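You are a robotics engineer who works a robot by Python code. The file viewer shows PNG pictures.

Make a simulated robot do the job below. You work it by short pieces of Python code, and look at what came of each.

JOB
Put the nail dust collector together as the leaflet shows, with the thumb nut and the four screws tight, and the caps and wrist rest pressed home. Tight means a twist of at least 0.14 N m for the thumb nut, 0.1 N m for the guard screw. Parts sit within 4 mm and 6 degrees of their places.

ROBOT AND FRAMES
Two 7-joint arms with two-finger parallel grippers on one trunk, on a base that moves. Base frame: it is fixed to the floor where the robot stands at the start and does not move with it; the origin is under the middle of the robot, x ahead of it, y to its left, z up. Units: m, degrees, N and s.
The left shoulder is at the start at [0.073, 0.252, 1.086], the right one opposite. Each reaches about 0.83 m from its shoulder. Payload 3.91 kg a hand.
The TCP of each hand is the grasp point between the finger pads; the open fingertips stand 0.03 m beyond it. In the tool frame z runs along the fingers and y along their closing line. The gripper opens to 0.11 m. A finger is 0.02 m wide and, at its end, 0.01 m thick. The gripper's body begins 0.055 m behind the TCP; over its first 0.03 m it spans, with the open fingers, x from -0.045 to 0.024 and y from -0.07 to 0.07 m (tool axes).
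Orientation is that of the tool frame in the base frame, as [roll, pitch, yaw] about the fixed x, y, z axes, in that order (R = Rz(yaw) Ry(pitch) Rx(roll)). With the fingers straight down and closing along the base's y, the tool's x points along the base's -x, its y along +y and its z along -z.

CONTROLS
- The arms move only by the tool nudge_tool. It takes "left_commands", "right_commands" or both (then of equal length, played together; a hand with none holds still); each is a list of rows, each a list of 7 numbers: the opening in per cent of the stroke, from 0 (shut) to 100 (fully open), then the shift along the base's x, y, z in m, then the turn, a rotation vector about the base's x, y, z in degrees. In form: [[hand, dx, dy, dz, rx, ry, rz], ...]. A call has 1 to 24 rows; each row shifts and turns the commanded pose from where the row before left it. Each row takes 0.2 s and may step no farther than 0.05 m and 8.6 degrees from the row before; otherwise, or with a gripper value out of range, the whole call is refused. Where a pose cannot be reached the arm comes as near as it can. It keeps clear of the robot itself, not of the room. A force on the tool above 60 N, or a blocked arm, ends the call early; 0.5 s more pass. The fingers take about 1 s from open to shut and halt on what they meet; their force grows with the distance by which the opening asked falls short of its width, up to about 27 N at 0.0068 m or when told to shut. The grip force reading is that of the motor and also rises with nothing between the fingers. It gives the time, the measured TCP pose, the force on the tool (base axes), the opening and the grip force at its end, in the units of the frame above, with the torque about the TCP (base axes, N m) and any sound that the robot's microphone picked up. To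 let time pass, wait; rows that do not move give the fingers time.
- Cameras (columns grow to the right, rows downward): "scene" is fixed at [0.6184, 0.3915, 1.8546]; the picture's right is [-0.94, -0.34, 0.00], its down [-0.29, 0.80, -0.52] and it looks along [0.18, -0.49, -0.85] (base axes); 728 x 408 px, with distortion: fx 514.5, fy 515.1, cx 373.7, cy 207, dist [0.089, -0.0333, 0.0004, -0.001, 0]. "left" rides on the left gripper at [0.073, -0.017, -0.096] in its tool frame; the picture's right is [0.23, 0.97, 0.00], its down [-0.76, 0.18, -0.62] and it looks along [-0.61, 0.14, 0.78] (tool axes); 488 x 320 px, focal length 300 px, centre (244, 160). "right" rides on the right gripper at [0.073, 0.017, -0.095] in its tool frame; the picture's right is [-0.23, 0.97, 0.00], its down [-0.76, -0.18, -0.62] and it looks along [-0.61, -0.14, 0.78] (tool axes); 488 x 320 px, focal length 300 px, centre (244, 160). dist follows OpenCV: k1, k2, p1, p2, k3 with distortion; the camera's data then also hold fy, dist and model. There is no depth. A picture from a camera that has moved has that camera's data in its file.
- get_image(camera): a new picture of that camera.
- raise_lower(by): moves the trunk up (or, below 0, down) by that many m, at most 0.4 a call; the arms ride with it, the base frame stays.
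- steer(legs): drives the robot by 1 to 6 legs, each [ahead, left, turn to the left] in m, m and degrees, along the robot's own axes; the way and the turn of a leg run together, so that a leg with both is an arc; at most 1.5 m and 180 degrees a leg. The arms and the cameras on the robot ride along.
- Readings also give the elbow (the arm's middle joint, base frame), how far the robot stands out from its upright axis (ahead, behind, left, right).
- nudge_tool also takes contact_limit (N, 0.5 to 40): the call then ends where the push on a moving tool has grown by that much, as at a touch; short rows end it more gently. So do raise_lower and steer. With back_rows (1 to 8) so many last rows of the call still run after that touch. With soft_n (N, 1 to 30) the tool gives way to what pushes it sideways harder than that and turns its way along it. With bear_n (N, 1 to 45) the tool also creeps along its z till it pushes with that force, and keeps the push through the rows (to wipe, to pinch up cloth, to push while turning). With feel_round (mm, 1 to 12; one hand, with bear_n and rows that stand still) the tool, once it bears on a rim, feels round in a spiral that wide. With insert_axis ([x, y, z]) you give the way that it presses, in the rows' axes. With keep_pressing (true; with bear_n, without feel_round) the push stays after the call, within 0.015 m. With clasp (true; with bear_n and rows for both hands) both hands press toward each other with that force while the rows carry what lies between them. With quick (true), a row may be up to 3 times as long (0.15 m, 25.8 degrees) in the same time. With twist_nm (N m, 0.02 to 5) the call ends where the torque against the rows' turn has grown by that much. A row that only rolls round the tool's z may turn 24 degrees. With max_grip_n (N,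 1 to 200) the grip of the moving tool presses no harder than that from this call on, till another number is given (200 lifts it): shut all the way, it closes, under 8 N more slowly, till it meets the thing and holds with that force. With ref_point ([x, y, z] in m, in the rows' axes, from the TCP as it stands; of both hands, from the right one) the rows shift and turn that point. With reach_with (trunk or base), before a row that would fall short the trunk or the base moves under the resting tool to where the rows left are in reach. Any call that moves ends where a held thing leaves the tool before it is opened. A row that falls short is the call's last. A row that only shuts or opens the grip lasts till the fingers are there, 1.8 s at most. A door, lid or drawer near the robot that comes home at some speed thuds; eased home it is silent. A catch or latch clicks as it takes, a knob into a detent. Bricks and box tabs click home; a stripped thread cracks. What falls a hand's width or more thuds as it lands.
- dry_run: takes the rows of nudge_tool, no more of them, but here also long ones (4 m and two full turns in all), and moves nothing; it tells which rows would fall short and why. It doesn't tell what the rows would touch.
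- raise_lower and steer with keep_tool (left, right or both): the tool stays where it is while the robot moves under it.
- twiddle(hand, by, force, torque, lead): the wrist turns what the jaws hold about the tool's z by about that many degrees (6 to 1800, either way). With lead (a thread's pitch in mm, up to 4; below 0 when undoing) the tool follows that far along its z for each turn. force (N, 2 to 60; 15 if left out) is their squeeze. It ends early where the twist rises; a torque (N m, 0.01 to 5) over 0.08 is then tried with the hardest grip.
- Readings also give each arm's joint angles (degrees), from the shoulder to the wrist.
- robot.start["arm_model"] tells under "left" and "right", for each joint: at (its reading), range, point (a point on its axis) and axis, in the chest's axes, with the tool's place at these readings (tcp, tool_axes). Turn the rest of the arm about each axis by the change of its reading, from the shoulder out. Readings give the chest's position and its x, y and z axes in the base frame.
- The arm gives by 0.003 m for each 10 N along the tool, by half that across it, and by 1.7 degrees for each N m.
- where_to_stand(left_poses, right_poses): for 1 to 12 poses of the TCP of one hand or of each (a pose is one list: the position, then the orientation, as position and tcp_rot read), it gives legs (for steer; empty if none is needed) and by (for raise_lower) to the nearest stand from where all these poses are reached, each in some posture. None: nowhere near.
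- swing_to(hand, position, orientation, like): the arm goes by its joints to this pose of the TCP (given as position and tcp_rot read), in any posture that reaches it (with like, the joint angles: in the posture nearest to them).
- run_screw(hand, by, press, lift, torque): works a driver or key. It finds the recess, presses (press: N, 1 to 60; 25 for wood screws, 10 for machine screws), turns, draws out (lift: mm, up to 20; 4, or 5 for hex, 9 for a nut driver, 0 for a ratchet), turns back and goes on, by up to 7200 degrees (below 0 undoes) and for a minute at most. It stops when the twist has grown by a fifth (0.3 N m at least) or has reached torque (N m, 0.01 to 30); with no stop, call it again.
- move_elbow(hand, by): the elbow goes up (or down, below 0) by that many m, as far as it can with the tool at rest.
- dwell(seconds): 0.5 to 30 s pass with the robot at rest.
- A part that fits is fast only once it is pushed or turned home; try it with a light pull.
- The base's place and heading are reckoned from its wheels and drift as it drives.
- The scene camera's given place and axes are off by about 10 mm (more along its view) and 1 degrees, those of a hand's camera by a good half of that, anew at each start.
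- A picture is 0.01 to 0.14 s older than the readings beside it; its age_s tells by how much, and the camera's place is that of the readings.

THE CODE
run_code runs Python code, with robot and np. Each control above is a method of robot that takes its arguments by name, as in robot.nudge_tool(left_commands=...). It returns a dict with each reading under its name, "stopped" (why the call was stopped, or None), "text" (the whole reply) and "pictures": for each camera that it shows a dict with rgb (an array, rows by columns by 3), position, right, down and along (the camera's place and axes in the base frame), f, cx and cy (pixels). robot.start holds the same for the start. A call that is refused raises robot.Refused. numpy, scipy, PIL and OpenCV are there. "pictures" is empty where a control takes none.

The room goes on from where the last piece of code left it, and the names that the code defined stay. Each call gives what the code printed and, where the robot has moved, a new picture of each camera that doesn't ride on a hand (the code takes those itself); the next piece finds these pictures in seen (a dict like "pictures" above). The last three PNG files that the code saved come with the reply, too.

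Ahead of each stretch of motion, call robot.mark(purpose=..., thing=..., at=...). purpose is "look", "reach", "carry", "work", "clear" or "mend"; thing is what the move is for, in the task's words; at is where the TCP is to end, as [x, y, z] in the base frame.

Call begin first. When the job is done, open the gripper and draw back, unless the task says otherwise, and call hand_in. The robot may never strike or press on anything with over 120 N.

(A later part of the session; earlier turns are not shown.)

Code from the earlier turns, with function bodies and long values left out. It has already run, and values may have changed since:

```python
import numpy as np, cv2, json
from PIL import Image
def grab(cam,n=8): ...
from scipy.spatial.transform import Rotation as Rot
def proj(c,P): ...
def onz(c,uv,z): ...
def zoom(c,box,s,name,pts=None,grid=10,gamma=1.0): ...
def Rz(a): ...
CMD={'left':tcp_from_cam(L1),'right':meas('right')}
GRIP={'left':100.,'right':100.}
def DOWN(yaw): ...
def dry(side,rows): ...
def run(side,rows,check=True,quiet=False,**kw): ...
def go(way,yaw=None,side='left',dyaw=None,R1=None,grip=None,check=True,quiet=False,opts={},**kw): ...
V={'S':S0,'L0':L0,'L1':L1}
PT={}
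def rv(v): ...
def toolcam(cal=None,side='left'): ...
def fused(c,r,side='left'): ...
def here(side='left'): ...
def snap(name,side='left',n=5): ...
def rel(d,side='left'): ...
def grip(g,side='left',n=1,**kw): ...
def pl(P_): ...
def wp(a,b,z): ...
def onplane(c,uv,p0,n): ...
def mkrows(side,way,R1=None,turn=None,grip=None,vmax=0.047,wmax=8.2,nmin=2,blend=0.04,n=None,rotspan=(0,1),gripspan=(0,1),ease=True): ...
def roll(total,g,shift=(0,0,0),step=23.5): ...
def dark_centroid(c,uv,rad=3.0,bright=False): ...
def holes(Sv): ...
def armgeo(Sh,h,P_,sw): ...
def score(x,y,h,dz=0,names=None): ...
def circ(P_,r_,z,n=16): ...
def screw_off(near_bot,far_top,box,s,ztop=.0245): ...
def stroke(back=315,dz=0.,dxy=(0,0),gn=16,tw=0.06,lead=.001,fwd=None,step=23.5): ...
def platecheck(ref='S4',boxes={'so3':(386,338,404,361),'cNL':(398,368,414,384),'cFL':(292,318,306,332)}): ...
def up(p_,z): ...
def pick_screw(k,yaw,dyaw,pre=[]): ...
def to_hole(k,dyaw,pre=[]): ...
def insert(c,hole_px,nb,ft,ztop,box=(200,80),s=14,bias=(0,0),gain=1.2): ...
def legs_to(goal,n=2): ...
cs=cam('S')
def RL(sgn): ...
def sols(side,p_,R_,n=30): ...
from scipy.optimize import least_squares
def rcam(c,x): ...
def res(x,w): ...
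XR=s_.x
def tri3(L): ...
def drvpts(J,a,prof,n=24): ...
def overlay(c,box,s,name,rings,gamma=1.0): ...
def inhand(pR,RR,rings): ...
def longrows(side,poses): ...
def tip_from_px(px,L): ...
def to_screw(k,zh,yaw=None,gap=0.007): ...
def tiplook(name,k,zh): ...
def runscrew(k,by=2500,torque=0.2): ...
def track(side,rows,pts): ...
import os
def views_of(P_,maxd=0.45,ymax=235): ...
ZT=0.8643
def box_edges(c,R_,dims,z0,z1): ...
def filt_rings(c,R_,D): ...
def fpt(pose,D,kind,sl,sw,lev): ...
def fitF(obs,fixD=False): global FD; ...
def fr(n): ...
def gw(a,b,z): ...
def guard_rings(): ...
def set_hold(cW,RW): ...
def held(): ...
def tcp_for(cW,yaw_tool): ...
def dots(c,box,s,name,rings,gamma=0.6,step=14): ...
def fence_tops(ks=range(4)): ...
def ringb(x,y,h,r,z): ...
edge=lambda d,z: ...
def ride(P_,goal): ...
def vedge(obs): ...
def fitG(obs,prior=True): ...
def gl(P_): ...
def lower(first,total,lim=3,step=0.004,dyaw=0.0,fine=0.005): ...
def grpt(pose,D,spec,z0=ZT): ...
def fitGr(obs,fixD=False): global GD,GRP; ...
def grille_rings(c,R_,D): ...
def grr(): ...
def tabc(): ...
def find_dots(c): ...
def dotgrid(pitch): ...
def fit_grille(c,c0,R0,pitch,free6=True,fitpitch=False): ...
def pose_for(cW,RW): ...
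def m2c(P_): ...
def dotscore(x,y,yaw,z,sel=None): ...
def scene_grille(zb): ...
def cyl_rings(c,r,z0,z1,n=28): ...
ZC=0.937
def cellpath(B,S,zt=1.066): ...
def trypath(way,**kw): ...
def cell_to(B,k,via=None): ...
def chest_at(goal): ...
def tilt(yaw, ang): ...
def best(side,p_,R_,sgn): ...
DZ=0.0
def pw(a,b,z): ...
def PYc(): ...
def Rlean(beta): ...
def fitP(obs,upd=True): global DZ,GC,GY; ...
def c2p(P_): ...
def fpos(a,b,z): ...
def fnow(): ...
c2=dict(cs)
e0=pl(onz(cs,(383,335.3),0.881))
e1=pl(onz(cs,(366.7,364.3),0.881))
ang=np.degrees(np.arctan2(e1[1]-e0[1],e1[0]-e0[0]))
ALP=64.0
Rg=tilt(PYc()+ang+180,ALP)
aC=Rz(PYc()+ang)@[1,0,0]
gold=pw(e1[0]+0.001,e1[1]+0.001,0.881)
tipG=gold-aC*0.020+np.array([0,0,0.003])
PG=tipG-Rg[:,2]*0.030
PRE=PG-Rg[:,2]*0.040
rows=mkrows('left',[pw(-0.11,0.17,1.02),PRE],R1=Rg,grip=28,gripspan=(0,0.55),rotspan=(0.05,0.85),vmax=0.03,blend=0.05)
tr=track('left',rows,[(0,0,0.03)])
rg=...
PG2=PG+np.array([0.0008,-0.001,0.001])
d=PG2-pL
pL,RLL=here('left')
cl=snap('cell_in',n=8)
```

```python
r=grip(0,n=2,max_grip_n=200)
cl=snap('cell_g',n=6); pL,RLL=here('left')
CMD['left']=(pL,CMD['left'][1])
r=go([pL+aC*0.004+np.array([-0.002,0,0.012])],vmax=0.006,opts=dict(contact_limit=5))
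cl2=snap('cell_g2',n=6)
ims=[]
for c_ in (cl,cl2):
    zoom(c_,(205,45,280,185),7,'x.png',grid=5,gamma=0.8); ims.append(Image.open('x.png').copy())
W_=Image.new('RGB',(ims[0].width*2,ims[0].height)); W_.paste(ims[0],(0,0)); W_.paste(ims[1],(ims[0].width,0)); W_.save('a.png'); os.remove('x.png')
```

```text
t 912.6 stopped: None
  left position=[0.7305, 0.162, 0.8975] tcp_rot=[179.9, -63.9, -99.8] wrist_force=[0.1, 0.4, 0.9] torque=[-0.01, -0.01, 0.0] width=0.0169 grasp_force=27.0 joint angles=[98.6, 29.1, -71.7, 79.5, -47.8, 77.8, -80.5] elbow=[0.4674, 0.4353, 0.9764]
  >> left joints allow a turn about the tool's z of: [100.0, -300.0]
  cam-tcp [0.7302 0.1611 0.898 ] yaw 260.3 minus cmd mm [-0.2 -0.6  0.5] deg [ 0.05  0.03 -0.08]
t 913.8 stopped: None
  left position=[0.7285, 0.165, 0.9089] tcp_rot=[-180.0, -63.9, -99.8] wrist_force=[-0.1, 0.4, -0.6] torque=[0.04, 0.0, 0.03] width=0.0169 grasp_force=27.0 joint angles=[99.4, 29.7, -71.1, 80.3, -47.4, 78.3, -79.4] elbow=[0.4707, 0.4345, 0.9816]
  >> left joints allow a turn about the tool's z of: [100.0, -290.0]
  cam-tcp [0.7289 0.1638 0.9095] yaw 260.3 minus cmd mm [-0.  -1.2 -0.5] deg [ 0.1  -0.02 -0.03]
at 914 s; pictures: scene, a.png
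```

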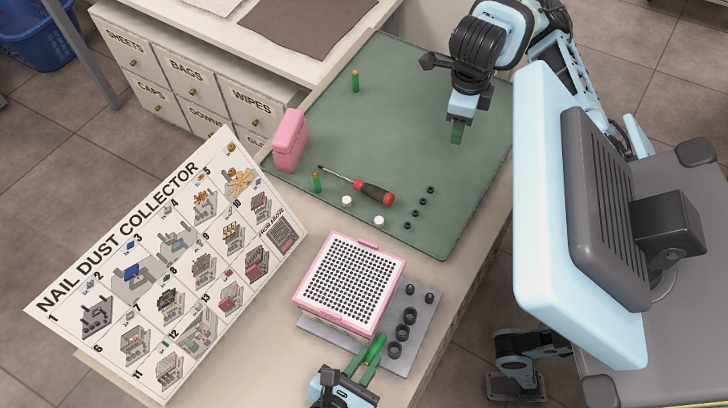

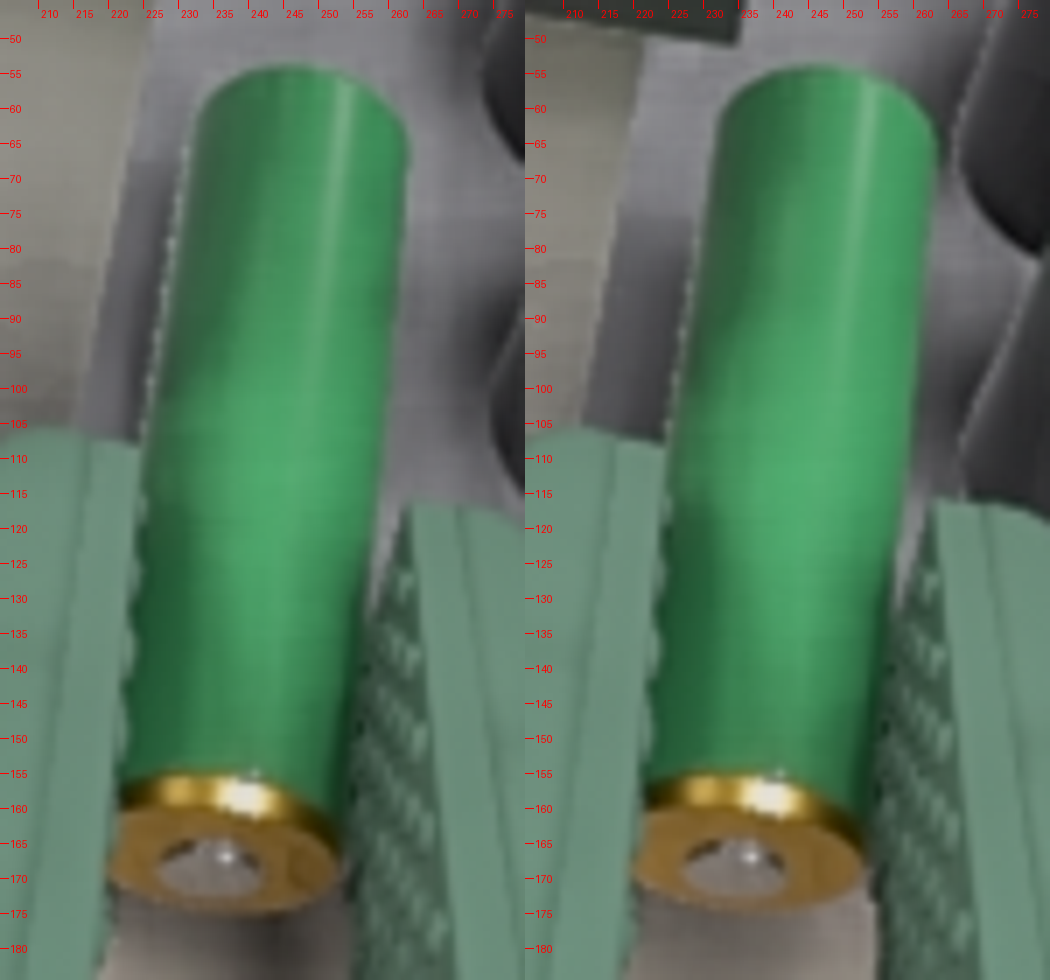

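```python
dT=RLL.T@(-aC); dT[1]=0; dT/=np.linalg.norm(dT); print(dT,np.degrees(np.arctan2(dT[0],dT[2])))
tc=toolcam()
def ring_t(c0,d,r=0.009,n=48):
    e1=np.cross(d,[0,1,0]); e1/=np.linalg.norm(e1); e2=np.cross(d,e1); t=np.linspace(0,2*np.pi,n,endpoint=False); return c0+r*(np.outer(np.cos(t),e1)+np.outer(np.sin(t),e2))
b0=RLL.T@(gold-aC*0.063+[0,0,0.0005]-pL)
nT=np.cross([0,1,0],dT)
def resb(x):
    q=proj(tc,ring_t(b0+x[0]*dT+x[1]*np.array([0,1,0]),dT)); return [q[:,1].min()-53.7,q[:,0].max()-263.2]
s_=least_squares(resb,[0,0],x_scale=0.001); CBt=b0+s_.x[0]*dT+s_.x[1]*np.array([0,1,0]); print(b0,CBt)
HANDPTS=np.array([[x,y,z] for x in(-0.045,0.024) for y in (-0.07,0,0.07) for z in (-0.055,-0.085)]+[[0.073+a,-0.017+b,-0.096+c] for a in(-0.02,0.03) for b in(-0.025,0.025) for c in(-0.03,0.018)]+[[x,y,z] for x in (-0.01,0.01) for y in(-0.025,0.025) for z in (0.03,0,-0.03)])
def clear_unit(Pw):
    q=np.array([c2p(p_) for p_ in Pw]); out=[]
    for lo,hi in (([-0.079,-0.079,0.938],[0.079,0.079,0.981]),([-0.072,-0.072,0.87],[0.072,0.072,0.94])):
        out.append(np.linalg.norm(np.maximum(0,np.maximum(np.array(lo)-q,q-np.array(hi))),axis=1).min())
    return min(out)
def rows_ref(side,ref,way,R1,**kw):
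    p0,R0_=CMD[side]; keep=CMD[side]; CMD[side]=(p0+R0_@ref,R0_)
    rr=mkrows(side,way,R1=R1,**kw); CMD[side]=keep
    b=p0+R0_@ref; R_=R0_; p=p0; out=[]
    for w in rr:
        b=b+np.array(w[1:4]); R_=Rot.from_rotvec(np.radians(w[4:])).as_matrix()@R_; pn=b-R_@ref; out.append([w[0]]+[float(x) for x in pn-p]+w[4:]); p=pn
    return out
Ri=tilt(215,-np.degrees(np.arctan2(dT[0],dT[2]))); print(Ri@dT)
print(np.round(c2p(CMD['left'][0]+CMD['left'][1]@CBt),4))
rows=rows_ref('left',CBt,[pw(-0.090,0.052,0.921),pw(-0.108,0.085,0.928),pw(-0.1175,0.0575,0.926),pw(-0.1175,0.0575,0.908)],Ri,rotspan=(0.2,0.85),wmax=7,blend=0.015)
print(len(rows),dry('left',rows))
tr=track('left',rows,list(HANDPTS)+[CBt,CBt-dT*0.032,CBt-dT*0.063]).reshape(len(rows),-1,3)
for t in tr[::2]: print(np.round(c2p(t[-3]),3),'hand %.3f cell %.3f minz %.3f'%(clear_unit(t[:-3]),clear_unit(t[-3:])-0.009,t[:-3,2].min()))
```

```text
[0.4391 0.     0.8984] 26.048350608953452
[ 0.0155 -0.0004  0.0692] [0.0164 0.0006 0.0709]
[-0.  0. -1.]
[-0.0891  0.0433  0.8936]
26 every row is in reach
[-0.089  0.044  0.894] hand 0.009 cell 0.006 minz 0.889
[-0.089  0.046  0.901] hand 0.011 cell 0.007 minz 0.895
[-0.09   0.048  0.909] hand 0.014 cell 0.008 minz 0.903
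[-0.091  0.053  0.916] hand 0.008 cell 0.010 minz 0.916
[-0.094  0.059  0.921] hand 0.007 cell 0.005 minz 0.930
[-0.098  0.066  0.924] hand 0.005 cell 0.009 minz 0.941
[-0.102  0.073  0.926] hand 0.003 cell 0.013 minz 0.951
[-0.108  0.078  0.927] hand 0.007 cell 0.019 minz 0.961
[-0.113  0.072  0.927] hand 0.004 cell 0.020 minz 0.965
[-0.115  0.064  0.925] hand 0.012 cell 0.024 minz 0.965
[-0.117  0.058  0.919] hand 0.017 cell 0.029 minz 0.959
[-0.118  0.057  0.912] hand 0.018 cell 0.030 minz 0.951
[-0.118  0.057  0.908] hand 0.018 cell 0.030 minz 0.948
at 914 s; pictures: scene
```

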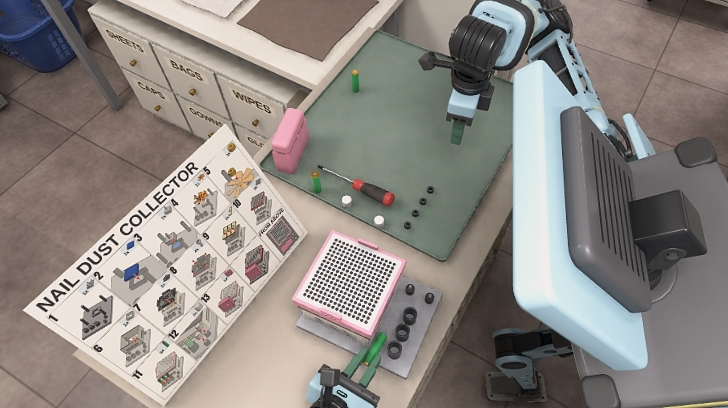

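```python
rows=rows_ref('left',CBt,[pw(-0.090,0.066,0.918),pw(-0.128,0.105,0.927),pw(-0.132,0.068,0.927),pw(-0.1175,0.0575,0.923),pw(-0.1175,0.0575,0.908)],Ri,rotspan=(0.24,0.84),wmax=8.4,blend=0.015)
tr=track('left',rows,list(HANDPTS)+[CBt,CBt-dT*0.032,CBt-dT*0.063]).reshape(len(rows),-1,3)
cle=np.array([(clear_unit(t[:-3]),clear_unit(t[-3:])-0.009) for t in tr]); print(len(rows),(cle*1000).round().T)
print([np.round(c2p(t[-3]),3).tolist() for t in tr[:9]])
if cle[4:,0].min()>0.011:
    robot.mark(purpose='mend',thing='cell into socket 3',at=[float(x) for x in pw(-0.1175,0.0575,0.875)-Ri@CBt])
    r=run('left',rows)
    cl=snap('c_so3',n=8); pL,RLL=here('left'); b=pL+RLL@CBt; print('bottom',np.round(c2p(b),4),'axis',RLL@dT)
    rg=[cyl_rings(m2c(PT['so3']),rr,0.901+DZ,0)[0] for rr in (0.0097,0.0132)]+cyl_rings(b,0.009,b[2],b[2])[:1]
    dots(cl,(205,15,295,115),10,'a.png',rg,gamma=0.6,step=40)
    V['S17']=grab('scene',12); c2=dict(cs); c2['rgb']=V['S17']['rgb']; zoom(c2,(365,305,425,370),14,'b.png',grid=5,gamma=0.8)
```

```text
24 [[10. 13. 17. 22. 24. 27. 28. 29. 29. 29. 30. 31. 33. 31. 24. 23. 25. 26. 22. 18. 18. 18. 18. 18.]
 [ 6.  7.  8.  9. 10. 12. 15. 19. 22. 27. 32. 38. 43. 44. 41. 39. 38. 39. 34. 30. 30. 30. 30. 30.]]
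[[-0.089, 0.044, 0.895], [-0.089, 0.047, 0.898], [-0.089, 0.052, 0.903], [-0.09, 0.057, 0.908], [-0.091, 0.062, 0.912], [-0.093, 0.067, 0.916], [-0.096, 0.072, 0.919], [-0.101, 0.077, 0.921], [-0.106, 0.082, 0.922]]
t 918.9 stopped: None
  left position=[0.6768, 0.1029, 0.9779] tcp_rot=[179.9, 26.1, -145.2] wrist_force=[0.4, 0.5, -1.4] torque=[-0.02, 0.0, -0.01] width=0.0169 grasp_force=27.0 joint angles=[136.2, 11.7, -91.1, 116.7, -98.9, 97.2, -63.3] elbow=[0.5389, 0.3577, 1.1672]
  >> left joints allow a turn about the tool's z of: [110.0, -240.0]
  cam-tcp [0.6762 0.1029 0.9782] yaw 214.7 minus cmd mm [-0.   0.8 -0.8] deg [ 0.09  0.1  -0.21]
bottom [-0.1177  0.0584  0.9072] axis [-0.0018  0.0016 -1.    ]
at 919 s; pictures: scene, a.png, b.png
```

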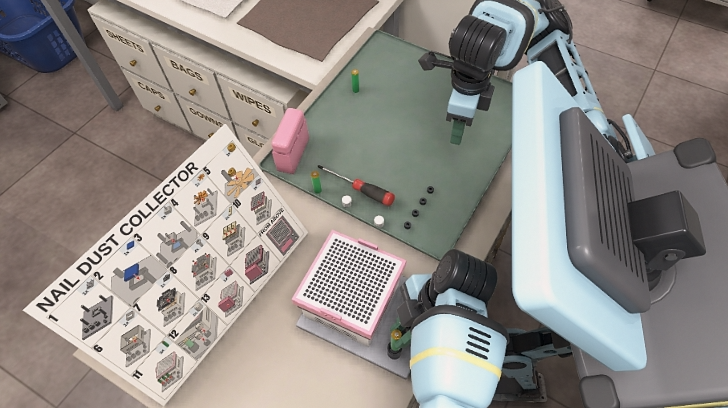

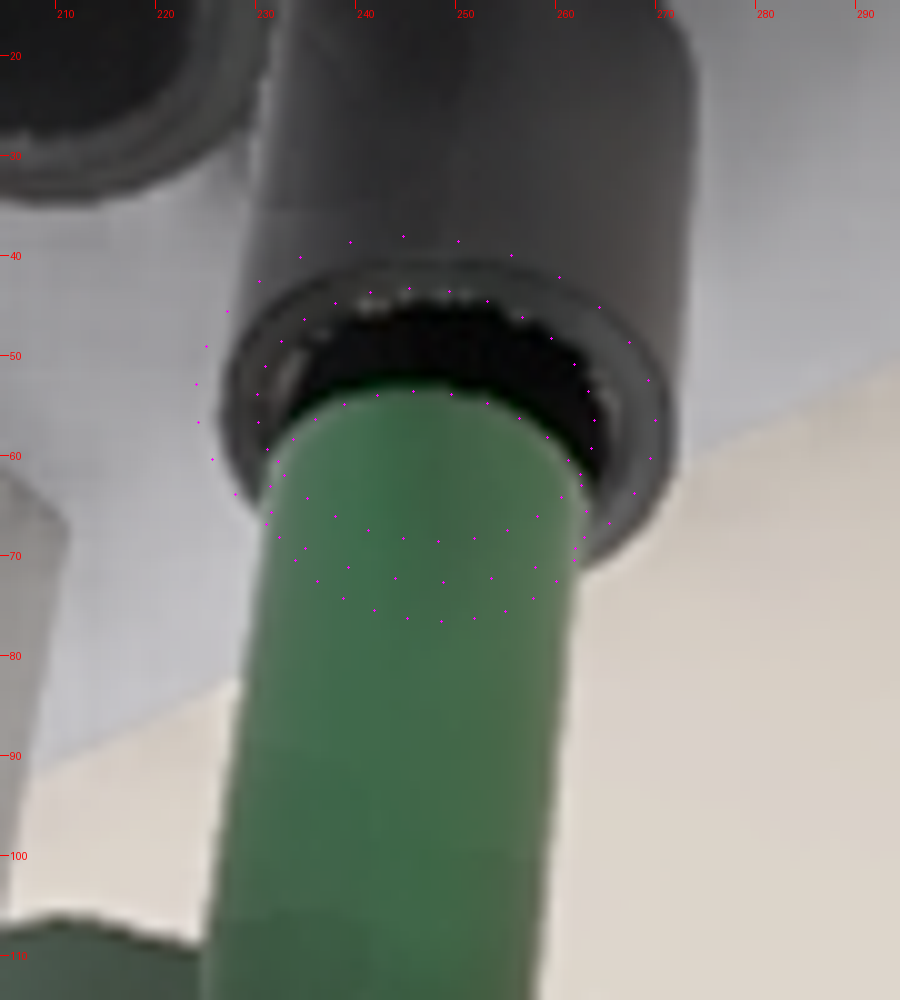

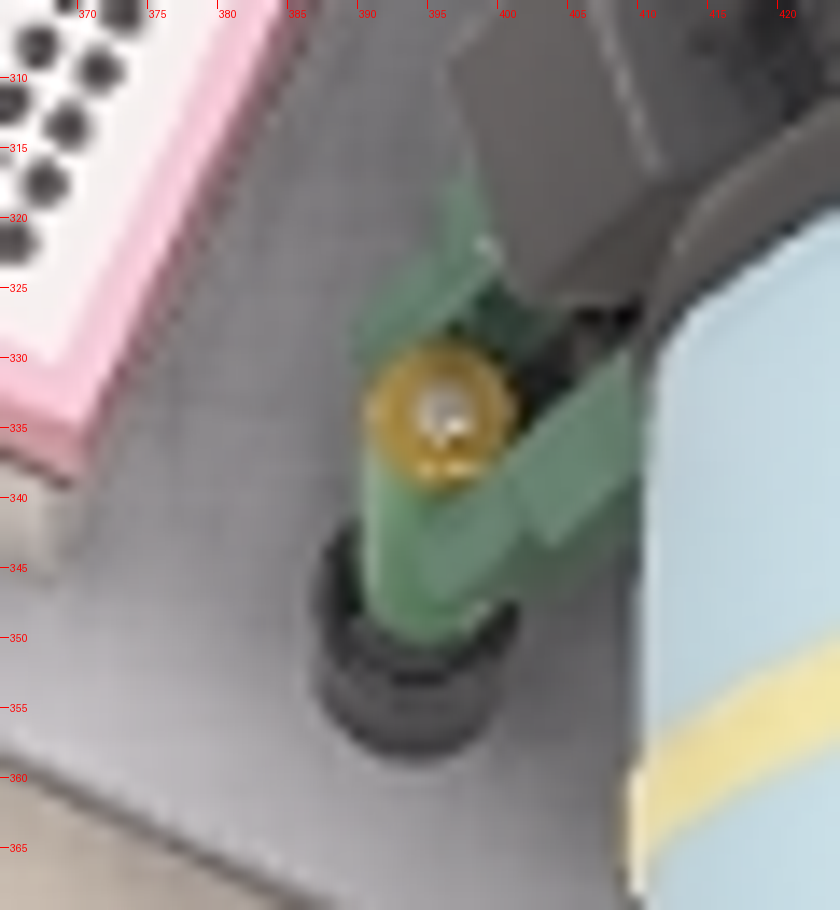

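```python
rows=[[0.,0.0011,0.0012,-0.001,0,0,0]]+[[0.,0,0,-0.002,0,0,0]]*4+[[0.,0,0,-0.004,0,0,0]]*5+[[0.,0,0,-0.002,0,0,0]]*5
r=run('left',rows,contact_limit=4)
pL,RLL=here('left'); b=pL+RLL@CBt; print('bottom',np.round(c2p(b),4))
cl=snap('c_so3in',n=4); zoom(cl,(170,10,330,200),5,'a.png',grid=10,gamma=0.7)
```

```text
t 920.8 stopped: stopped in row 7 (left hand): the force on the tool changed by as much as was asked; the commanded pose now lies on the row's line, as far along as the tool got
  left position=[0.6776, 0.1034, 0.9701] tcp_rot=[179.9, 26.1, -145.2] wrist_force=[-1.5, -1.1, -0.5] torque=[-0.02, 0.06, -0.03] width=0.0169 grasp_force=27.0 joint angles=[135.4, 11.7, -91.9, 116.7, -99.9, 96.8, -63.3] elbow=[0.5395, 0.3569, 1.1635]
  >> left joints allow a turn about the tool's z of: [110.0, -240.0] | stopped in row 7 (left hand): the force on the tool changed by as much as was asked; the commanded pose now lies on the row's line, as far along as the tool got
  cam-tcp [0.6779 0.1035 0.9705] yaw 214.8 minus cmd mm [ 0.6  0.3 30.5] deg [ 0.09  0.12 -0.16]
bottom [-0.1161  0.0592  0.8995]
at 921 s; pictures: scene, a.png
```

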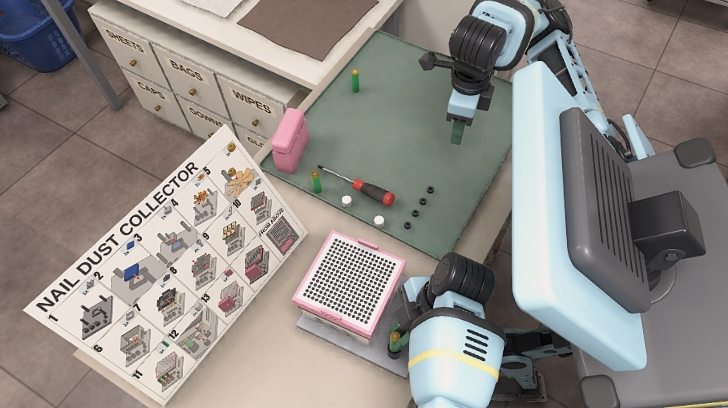

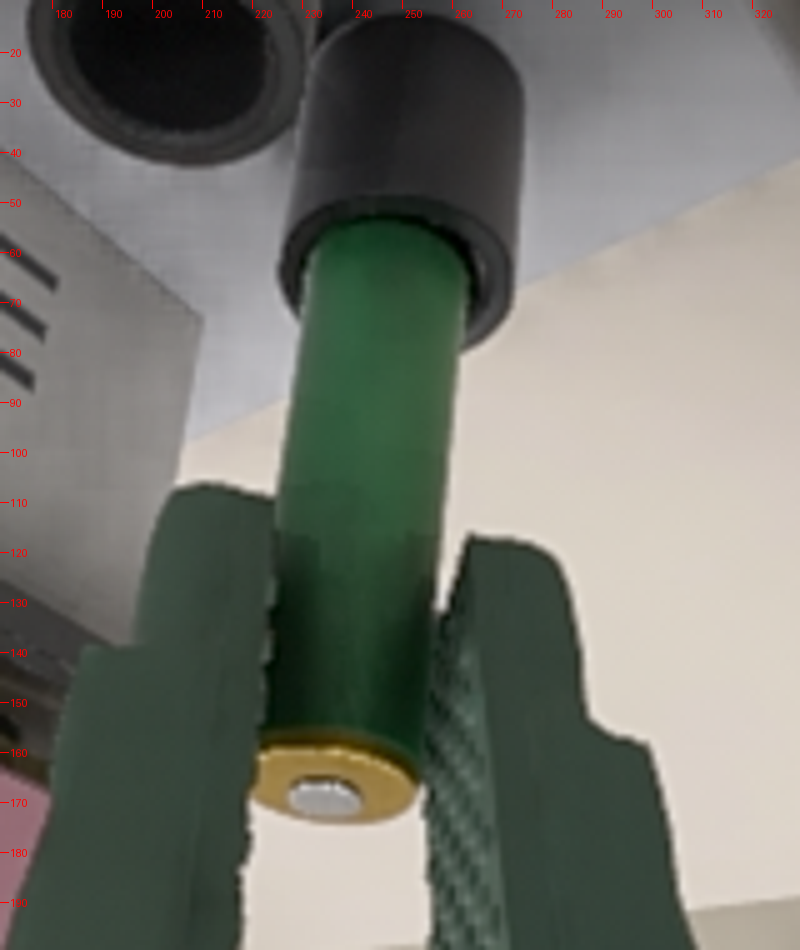

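```python
rows=[[0.,-0.0013,-0.0001,0.0,0,0,0]]+[[0.,0,0,-0.002,0,0,0]]*2+[[0.,0,0,-0.004,0,0,0]]*4+[[0.,0,0,-0.002,0,0,0]]*6
r=run('left',rows,contact_limit=5)
pL,RLL=here('left'); b=pL+RLL@CBt; print('bottom',np.round(c2p(b),4))
cl=snap('c_so3in',n=4); zoom(cl,(170,10,330,200),5,'a.png',grid=10,gamma=0.7)
```

```text
t 923.8 stopped: stopped in row 13 (left hand): the force on the tool changed by as much as was asked; the commanded pose now lies on the row's line, as far along as the tool got
  left position=[0.676, 0.1038, 0.9439] tcp_rot=[179.8, 26.2, -145.3] wrist_force=[-0.2, 0.6, 1.4] torque=[0.04, -0.03, 0.01] width=0.0169 grasp_force=27.5 joint angles=[133.1, 11.5, -94.4, 117.8, -103.2, 95.5, -61.5] elbow=[0.5427, 0.3537, 1.1476]
  >> left joints allow a turn about the tool's z of: [110.0, -240.0] | stopped in row 13 (left hand): the force on the tool changed by as much as was asked; the commanded pose now lies on the row's line, as far along as the tool got
  cam-tcp [0.676  0.1037 0.9437] yaw 214.8 minus cmd mm [-0.5  0.3  5.2] deg [ 0.07 -0.07 -0.  ]
bottom [-0.1179  0.0593  0.8728]
at 924 s; pictures: scene, a.png
```

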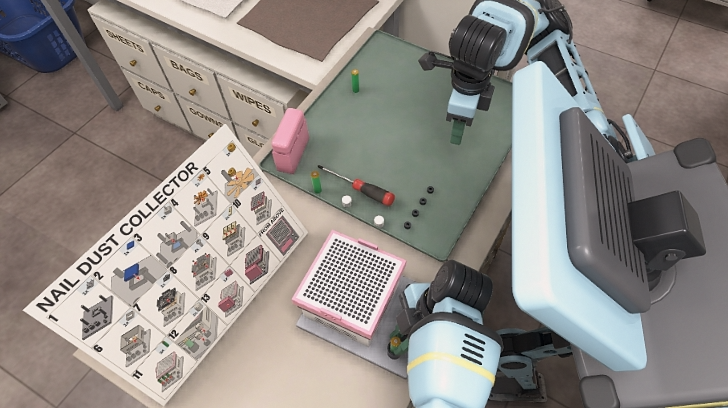

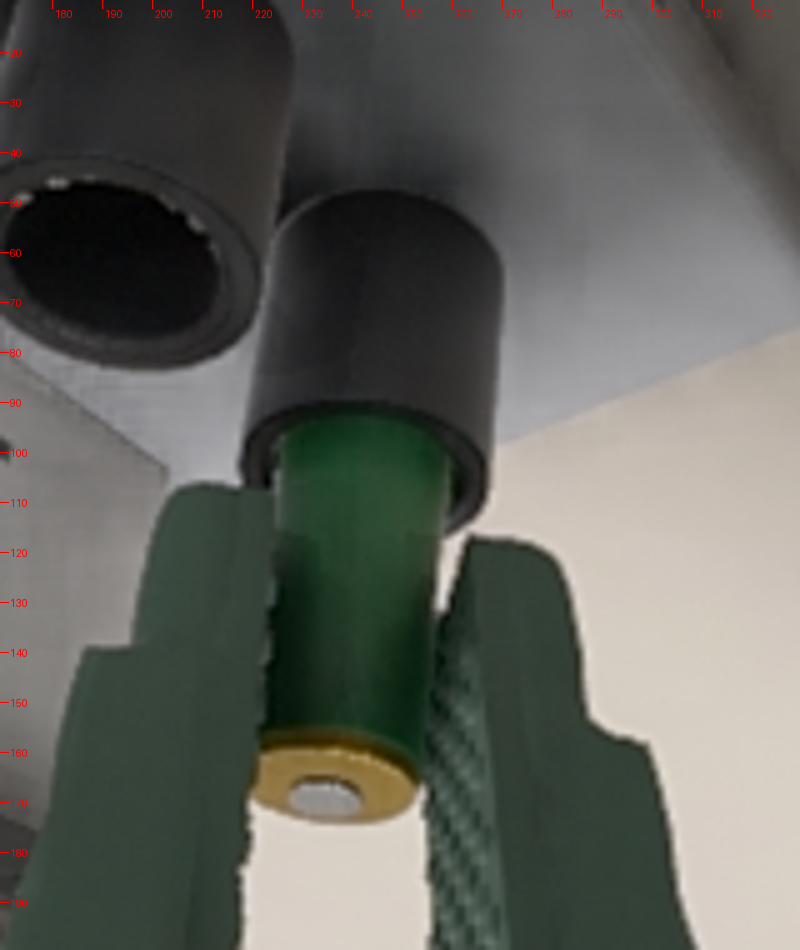

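```python
p0,R0=CMD['left']; LPK=np.array([0.55,0.34,1.06])
robot.mark(purpose='clear',thing='cell (first)',at=[float(x) for x in LPK])
rows=[[27.,0,0,0.0003,0,0,0]]; GRIP['left']=27.
rows+=mkrows('left',[p0+np.array([-0.012,0.0,0.06]),LPK],R1=tilt(235,-10),rotspan=(0.25,1),blend=0.02,vmax=0.04)
r=run('left',rows)
V['S18']=grab('scene',12); c2=dict(cs); c2['rgb']=V['S18']['rgb']; zoom(c2,(280,150,450,385),4.5,'b.png',grid=20,gamma=0.9)
B3=m2c(PT['bat3']); B1=m2c(PT['bat1']); print(B3,B1)
rows=mkrows('right',[up(B3,1.04),up(B3,0.968)],R1=DOWN(265),rotspan=(0,0.8),blend=0.06,grip=33); print(len(rows),dry('right',rows))
```

```text
t 926.9 stopped: None
  left position=[0.551, 0.3411, 1.0598] tcp_rot=[-179.8, 9.9, -124.8] wrist_force=[0.5, 0.2, -0.7] torque=[0.03, 0.02, 0.03] width=0.0296 grasp_force=0.1 joint angles=[144.1, 59.7, -83.3, 126.6, -74.1, 105.8, -78.5] elbow=[0.3199, 0.5214, 1.1606]
  >> left joints allow a turn about the tool's z of: [90.0, -250.0]
  cam-tcp [0.5509 0.3407 1.06  ] yaw 235.2 minus cmd mm [ 0.9  0.7 -0.3] deg [-0.2  -0.17  0.16]
[ 0.9735 -0.1803  0.9283] [ 1.0027 -0.5004  0.9283]
19 every row is in reach
at 927 s; pictures: scene, b.png
```

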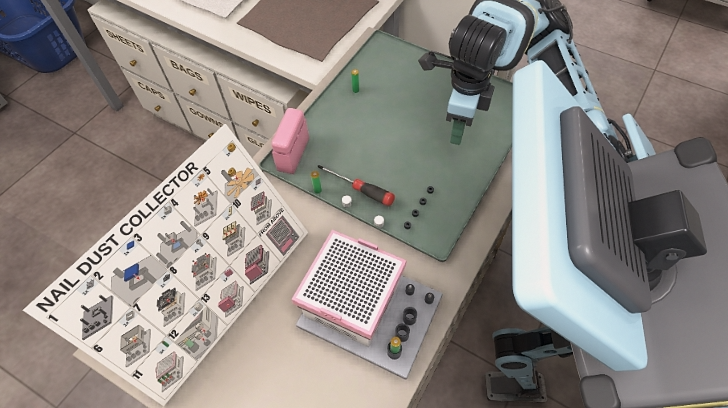

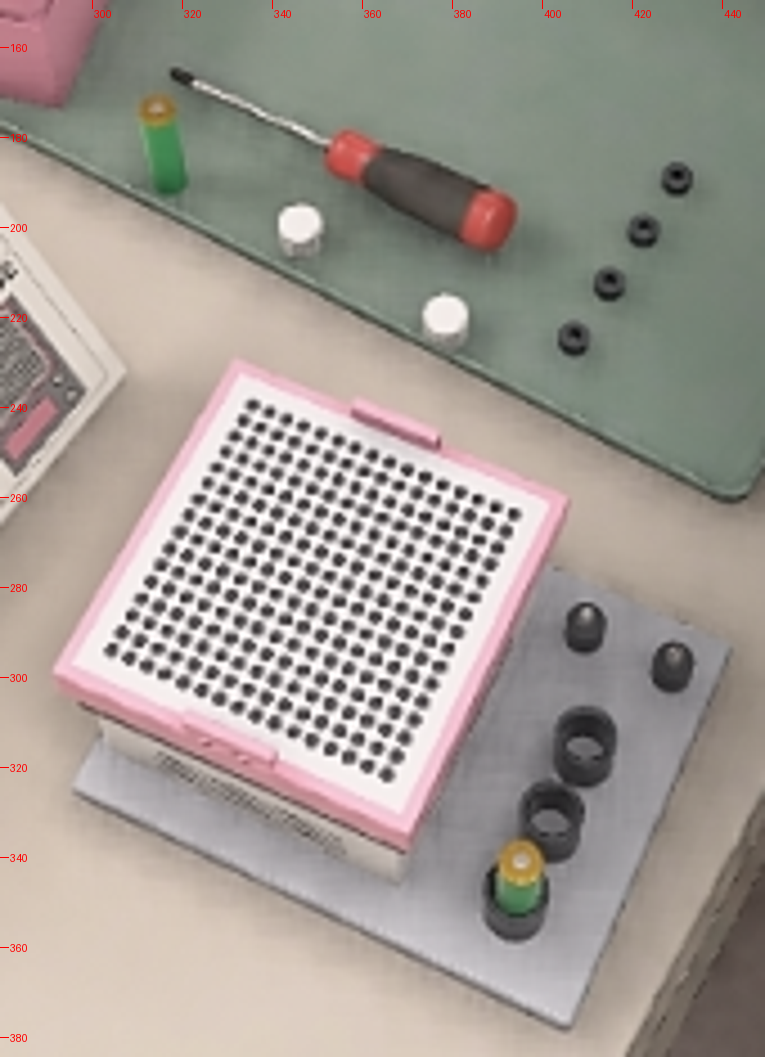

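```python
robot.mark(purpose='reach',thing='cell (second)',at=[float(x) for x in up(B3,ZC)])
r=go([up(B3,1.04),up(B3,0.968)],side='right',yaw=265,rotspan=(0,0.8),blend=0.06,grip=33,wmax=8.4)
def rsnap(name,n=8): return rcam(snap(name,'right',n=n),XR)
c=rsnap('b3_hov'); dots(c,(180,10,310,160),7,'a.png',cyl_rings(B3,0.009,ZT,0.927),gamma=0.9,step=30); zoom(c,(0,0,488,320),2.2,'b.png',grid=50)
```

```text
t 930.8 stopped: None
  right position=[0.9745, -0.1794, 0.9676] tcp_rot=[179.9, -0.1, -95.1] wrist_force=[-0.7, 0.1, 1.1] torque=[-0.01, -0.01, 0.0] width=0.036 grasp_force=0.0 joint angles=[136.2, 47.6, -102.5, 75.0, 100.2, -91.9, -36.6] elbow=[0.7453, -0.3905, 1.1426]
  >> right joints allow a turn about the tool's z of: [210.0, -130.0]
  cam-tcp [ 0.974  -0.18    0.9675] yaw 264.8 minus cmd mm [ 0.6  0.3 -0.5] deg [-0.12  0.12 -0.15]
at 931 s; pictures: scene, a.png, b.png
```

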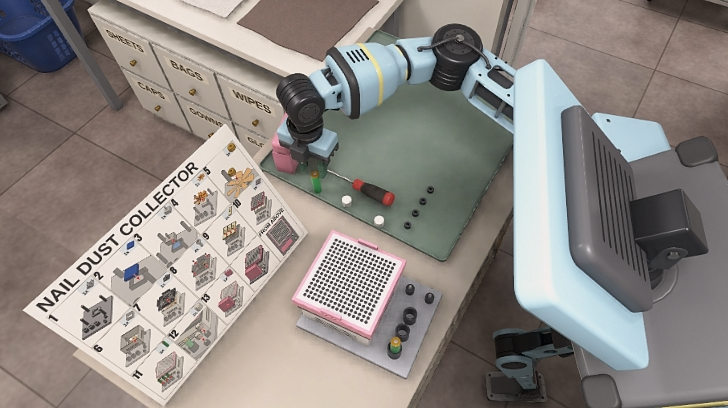

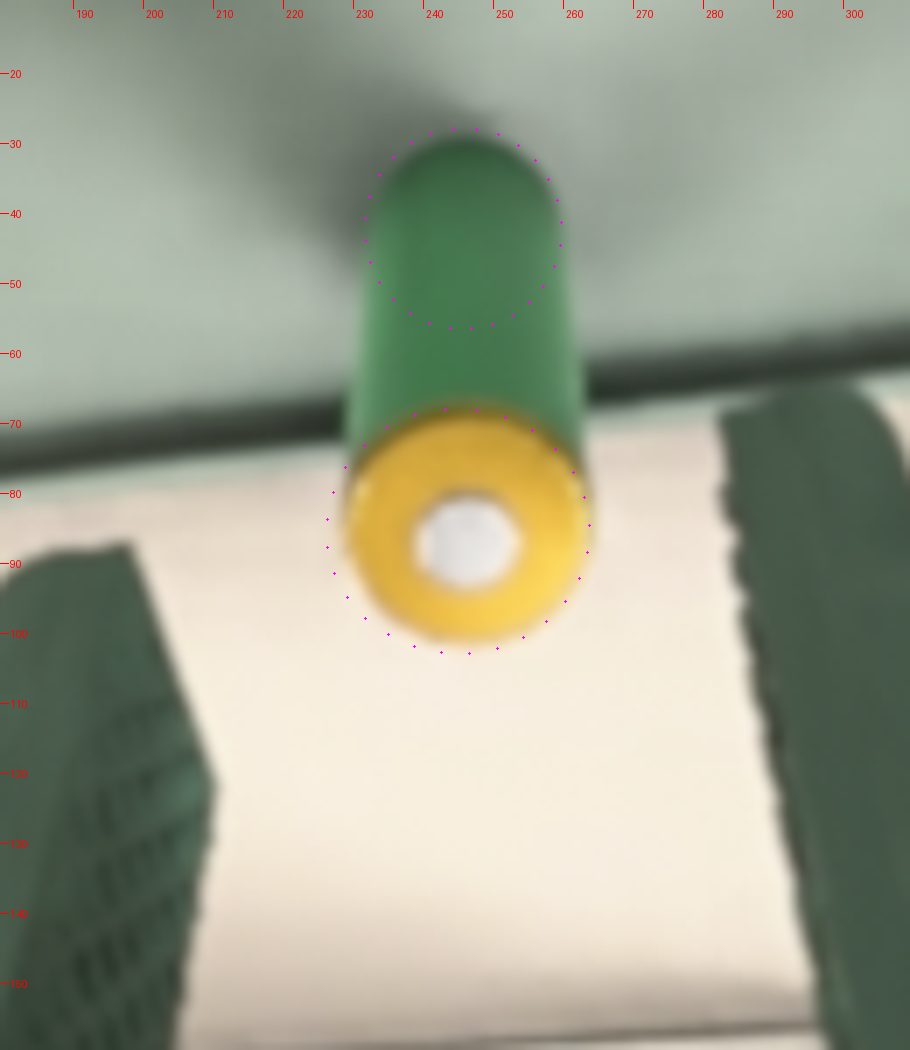

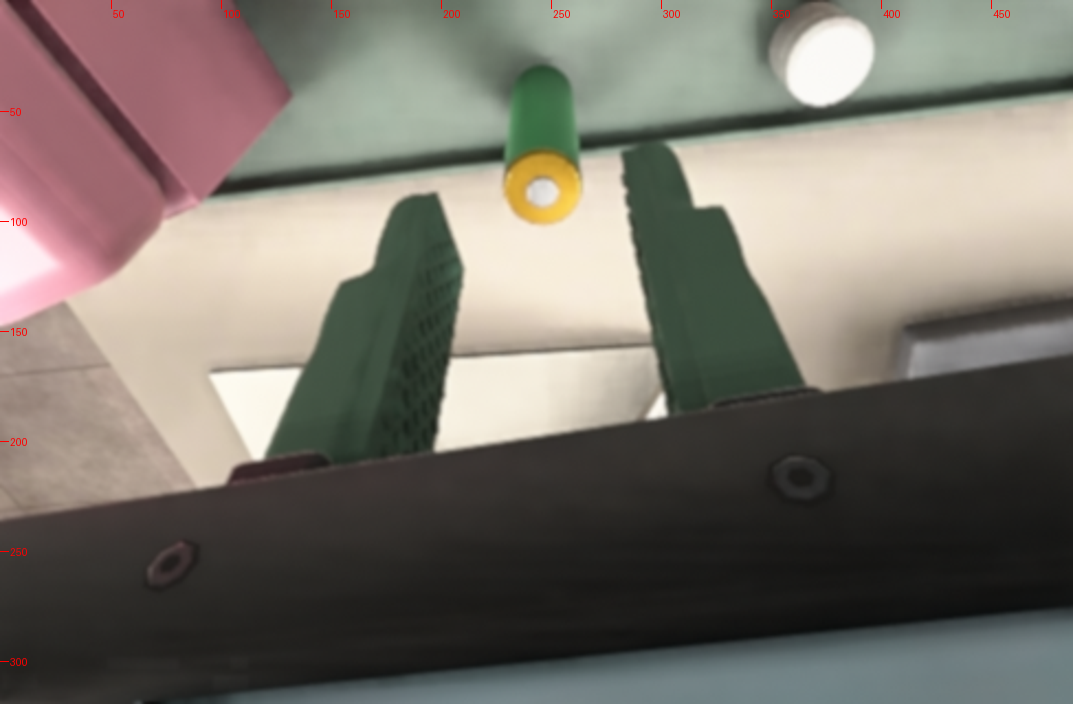

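```python
ZC=0.934
B3=B3+np.array([-0.0005,0,0])
r=go([up(B3,ZC)],side='right',vmax=0.014)
r=grip(0,side='right',n=1,max_grip_n=200)
c=rsnap('b3_grip',4); dots(c,(180,10,310,190),6,'a.png',cyl_rings(B3,0.0088,ZT,0.927),gamma=0.9,step=30)
pR,RR=here('right'); CBr=RR.T@(np.array(up(B3,ZT))-pR); print(CBr)
def cell_way(B,k,via):
    S=m2c(PT[k]); S=S-DOWN(265)@CBr*[1,1,0]; zh=0.901+0.007+CBr[2]
    return [up(B,1.0)]+via+[(0.672,-0.06,1.025),up(S+np.array([-0.006,-0.02,0]),1.022),up(S,1.005),up(S,zh)]
rows=mkrows('right',cell_way(B3,'so2',[(0.80,-0.15,1.02)]),blend=0.04,vmax=0.04); print(len(rows),dry('right',rows))
print(np.round([c2p(t) for t in track('right',rows,[CBr])],3))
```

```text
t 932.0 stopped: None
  right position=[0.9739, -0.1798, 0.9344] tcp_rot=[179.9, -0.1, -95.2] wrist_force=[0.5, -0.7, -0.4] torque=[-0.01, -0.02, 0.03] width=0.036 grasp_force=0.1 joint angles=[132.8, 48.2, -102.5, 76.1, 98.5, -88.6, -36.1] elbow=[0.7483, -0.3909, 1.1286]
  >> right joints allow a turn about the tool's z of: [210.0, -130.0]
  cam-tcp [ 0.9742 -0.1802  0.9344] yaw 264.8 minus cmd mm [1.3 0.1 0.4] deg [-0.16  0.1  -0.17]
t 932.8 stopped: None
  right position=[0.9738, -0.1798, 0.934] tcp_rot=[179.9, -0.1, -95.2] wrist_force=[0.3, 0.1, 0.0] torque=[-0.02, 0.0, 0.0] width=0.0167 grasp_force=27.1 joint angles=[132.7, 48.3, -102.5, 76.1, 98.5, -88.6, -36.1] elbow=[0.7483, -0.3909, 1.1286]
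  >> right joints allow a turn about the tool's z of: [210.0, -130.0]
  cam-tcp [ 0.9741 -0.1804  0.9339] yaw 264.8 minus cmd mm [ 1.1 -0.1 -0.1] deg [-0.16  0.12 -0.19]
[-0.0002  0.001   0.0696]
18 every row is in reach
[[ 0.191 -0.207  0.872]
 [ 0.191 -0.207  0.895]
 [ 0.175 -0.206  0.927]
 [ 0.139 -0.203  0.936]
 [ 0.101 -0.2    0.941]
 [ 0.064 -0.197  0.945]
 [ 0.027 -0.192  0.949]
 [-0.008 -0.179  0.951]
 [-0.041 -0.16   0.952]
 [-0.074 -0.141  0.954]
 [-0.105 -0.12   0.955]
 [-0.12  -0.086  0.955]
 [-0.121 -0.048  0.954]
 [-0.121 -0.01   0.951]
 [-0.119  0.017  0.938]
 [-0.118  0.022  0.92 ]
 [-0.118  0.022  0.91 ]
 [-0.118  0.022  0.908]]
at 933 s; pictures: scene, a.png
```

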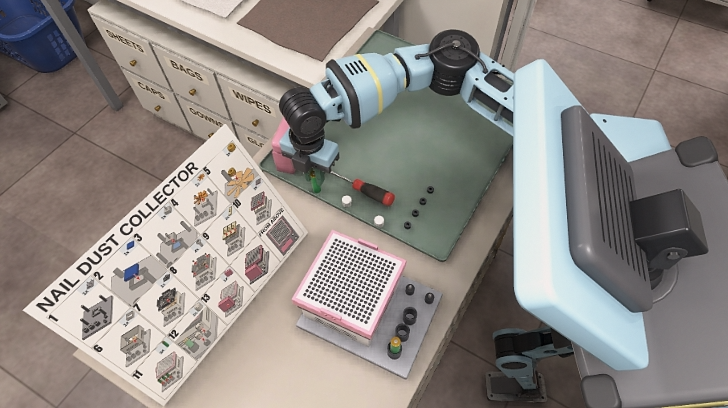

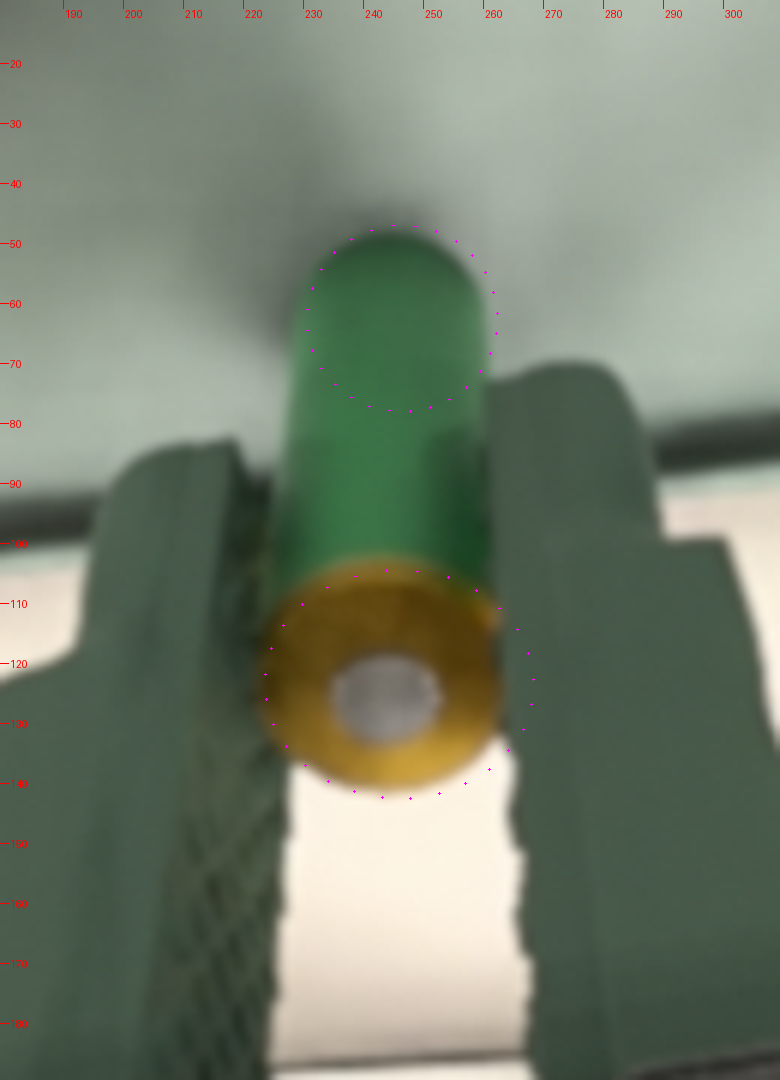

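```python
import inspect
CBr[1]=0.0
W=cell_way(B3,'so2',[(0.80,-0.15,1.02)])
print(np.round(W,4))
robot.mark(purpose='carry',thing='second cell to the middle socket',at=[float(x) for x in W[-1]])
r=go(W,side='right',blend=0.04,vmax=0.04)
c=rsnap('c2_hov')
S2=m2c(PT['so2'])
rings=[]
for k in ('so1','so2','so3'):
    rings+=cyl_rings(m2c(PT[k]),0.0132,0.901,0.901)[:1]
h=here('right'); cb=h[0]+h[1]@CBr
rings+=cyl_rings(cb,0.009,cb[2],cb[2])[:1]
print(cb,S2,proj(c,S2))
u,v=proj(c,np.r_[S2[:2],0.901])[0]
dots(c,(int(u-90),int(v-70),int(u+90),int(v+70)),5,'a.png',rings)
```

```text
[[ 0.973  -0.1803  1.    ]
 [ 0.8    -0.15    1.02  ]
 [ 0.672  -0.06    1.025 ]
 [ 0.6798  0.0562  1.022 ]
 [ 0.6858  0.0762  1.005 ]
 [ 0.6858  0.0762  0.9776]]
t 936.7 stopped: None
  right position=[0.6867, 0.0774, 0.9775] tcp_rot=[179.9, -0.1, -95.2] wrist_force=[-0.3, 0.5, -0.2] torque=[-0.02, -0.02, 0.01] width=0.0167 grasp_force=26.7 joint angles=[143.4, 17.6, -99.8, 106.5, 110.0, -81.8, 22.5] elbow=[0.7519, -0.2226, 1.2007]
  >> right joints allow a turn about the tool's z of: [160.0, -200.0]
  cam-tcp [0.6865 0.077  0.9776] yaw 264.8 minus cmd mm [0.7 0.8 0. ] deg [-0.17  0.09 -0.15]
[0.6864 0.077  0.908 ] [0.6858 0.0764 0.9009] [[245.5203  57.4141]]
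at 937 s; pictures: scene, a.png
```

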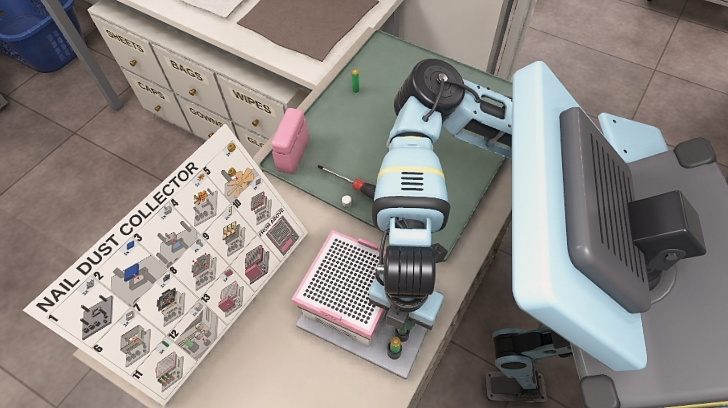

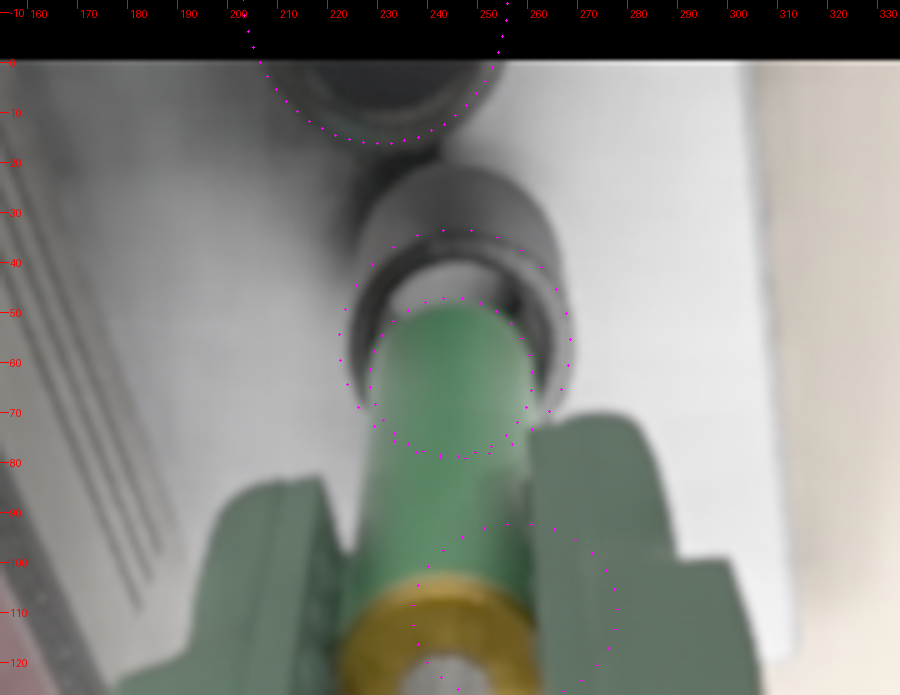

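```python
p=CMD['right'][0].copy()
tgt=np.array([p[0]-0.0003,p[1]+0.0002,0.8728+0.0696-0.001])
robot.mark(purpose='carry',thing='second cell into the middle socket',at=[float(x) for x in tgt])
r=go([np.r_[tgt[:2],0.972],tgt],side='right',vmax=0.005,blend=0.002,ease=False,opts=dict(contact_limit=5))
print(r['text'][:600])
```

```text
t 939.1 stopped: stopped in row 8 (right hand): the force on the tool changed by as much as was asked; the commanded pose now lies on the row's line, as far along as the tool got
  right position=[0.6869, 0.0769, 0.9435] tcp_rot=[179.9, -0.1, -95.2] wrist_force=[-1.3, 0.2, 0.1] torque=[0.04, 0.03, 0.01] width=0.0167 grasp_force=27.0 joint angles=[140.2, 17.4, -101.8, 107.8, 106.0, -79.3, 24.0] elbow=[0.7579, -0.2174, 1.1819]
  >> right joints allow a turn about the tool's z of: [170.0, -190.0] | stopped in row 8 (right hand): the force on the tool changed by as much as was asked; the commanded pose now lies on the row's line, as far along as the tool got
  cam-tcp [0.6868 0.0769 0.9439] yaw 264.8 minus cmd mm [1.2 0.5 2.5] deg [-0.16  0.06 -0.17]
time_s: 939.1
left_position: [0.5511, 0.3407, 1.0594]
left_tcp_rot: [-179.9, 10.0, -124.8]
left_wrist_force: [-0.5, 0.3, 0.8]
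left_torque: [-0.01, 0.02, 0.01]
left_width: 0.0296
left_grasp_force: 0.0
left_joint angles: [144.2, 59.6, -83.3, 126.7, -74.1, 105.9, -78.4]
left_elbow: [0.3197, 0.5183, 1.163]
right_position: [0.6869, 0.0769, 0.9435]
right_tcp_rot: [179.9, -0.1, -95.2]
right_wrist_force: [-1.3, 0.2, 0.1]
right_torque: [0.04, 0.03, 0.01]
right_width: 0.0167
right_grasp_force: 27.0
right_joint angles: [140.2, 17.4, -101.8, 107.8, 106.0, -79.3, 24.0]
right_elbow: [0.7579, -0.2174, 1.1819
at 939 s; pictures: scene
```

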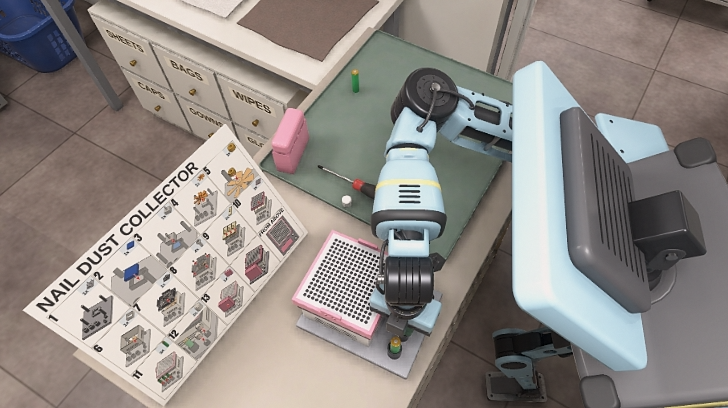

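```python
p=CMD['right'][0].copy()
g0=GRIP['right']; GRIP['right']=27
for yaw in (265,250,240):
    W=[up(p,1.005),(0.680,0.05,1.022),(0.672,-0.06,1.025),(0.90,-0.40,1.02),up(B1,1.0),up(B1,0.985)]
    rows=mkrows('right',W,R1=DOWN(yaw),grip=40,rotspan=(0.3,0.9),gripspan=(0.3,0.8),blend=0.05)
    print(yaw,len(rows),dry('right',rows)[:400])
    print(best('right',up(B1,0.934),DOWN(yaw),None) if False else '')
GRIP['right']=g0
```

```text
265 20 every row is in reach

250 20 every row is in reach

240 20 every row is in reach

at 939 s; pictures: scene
```

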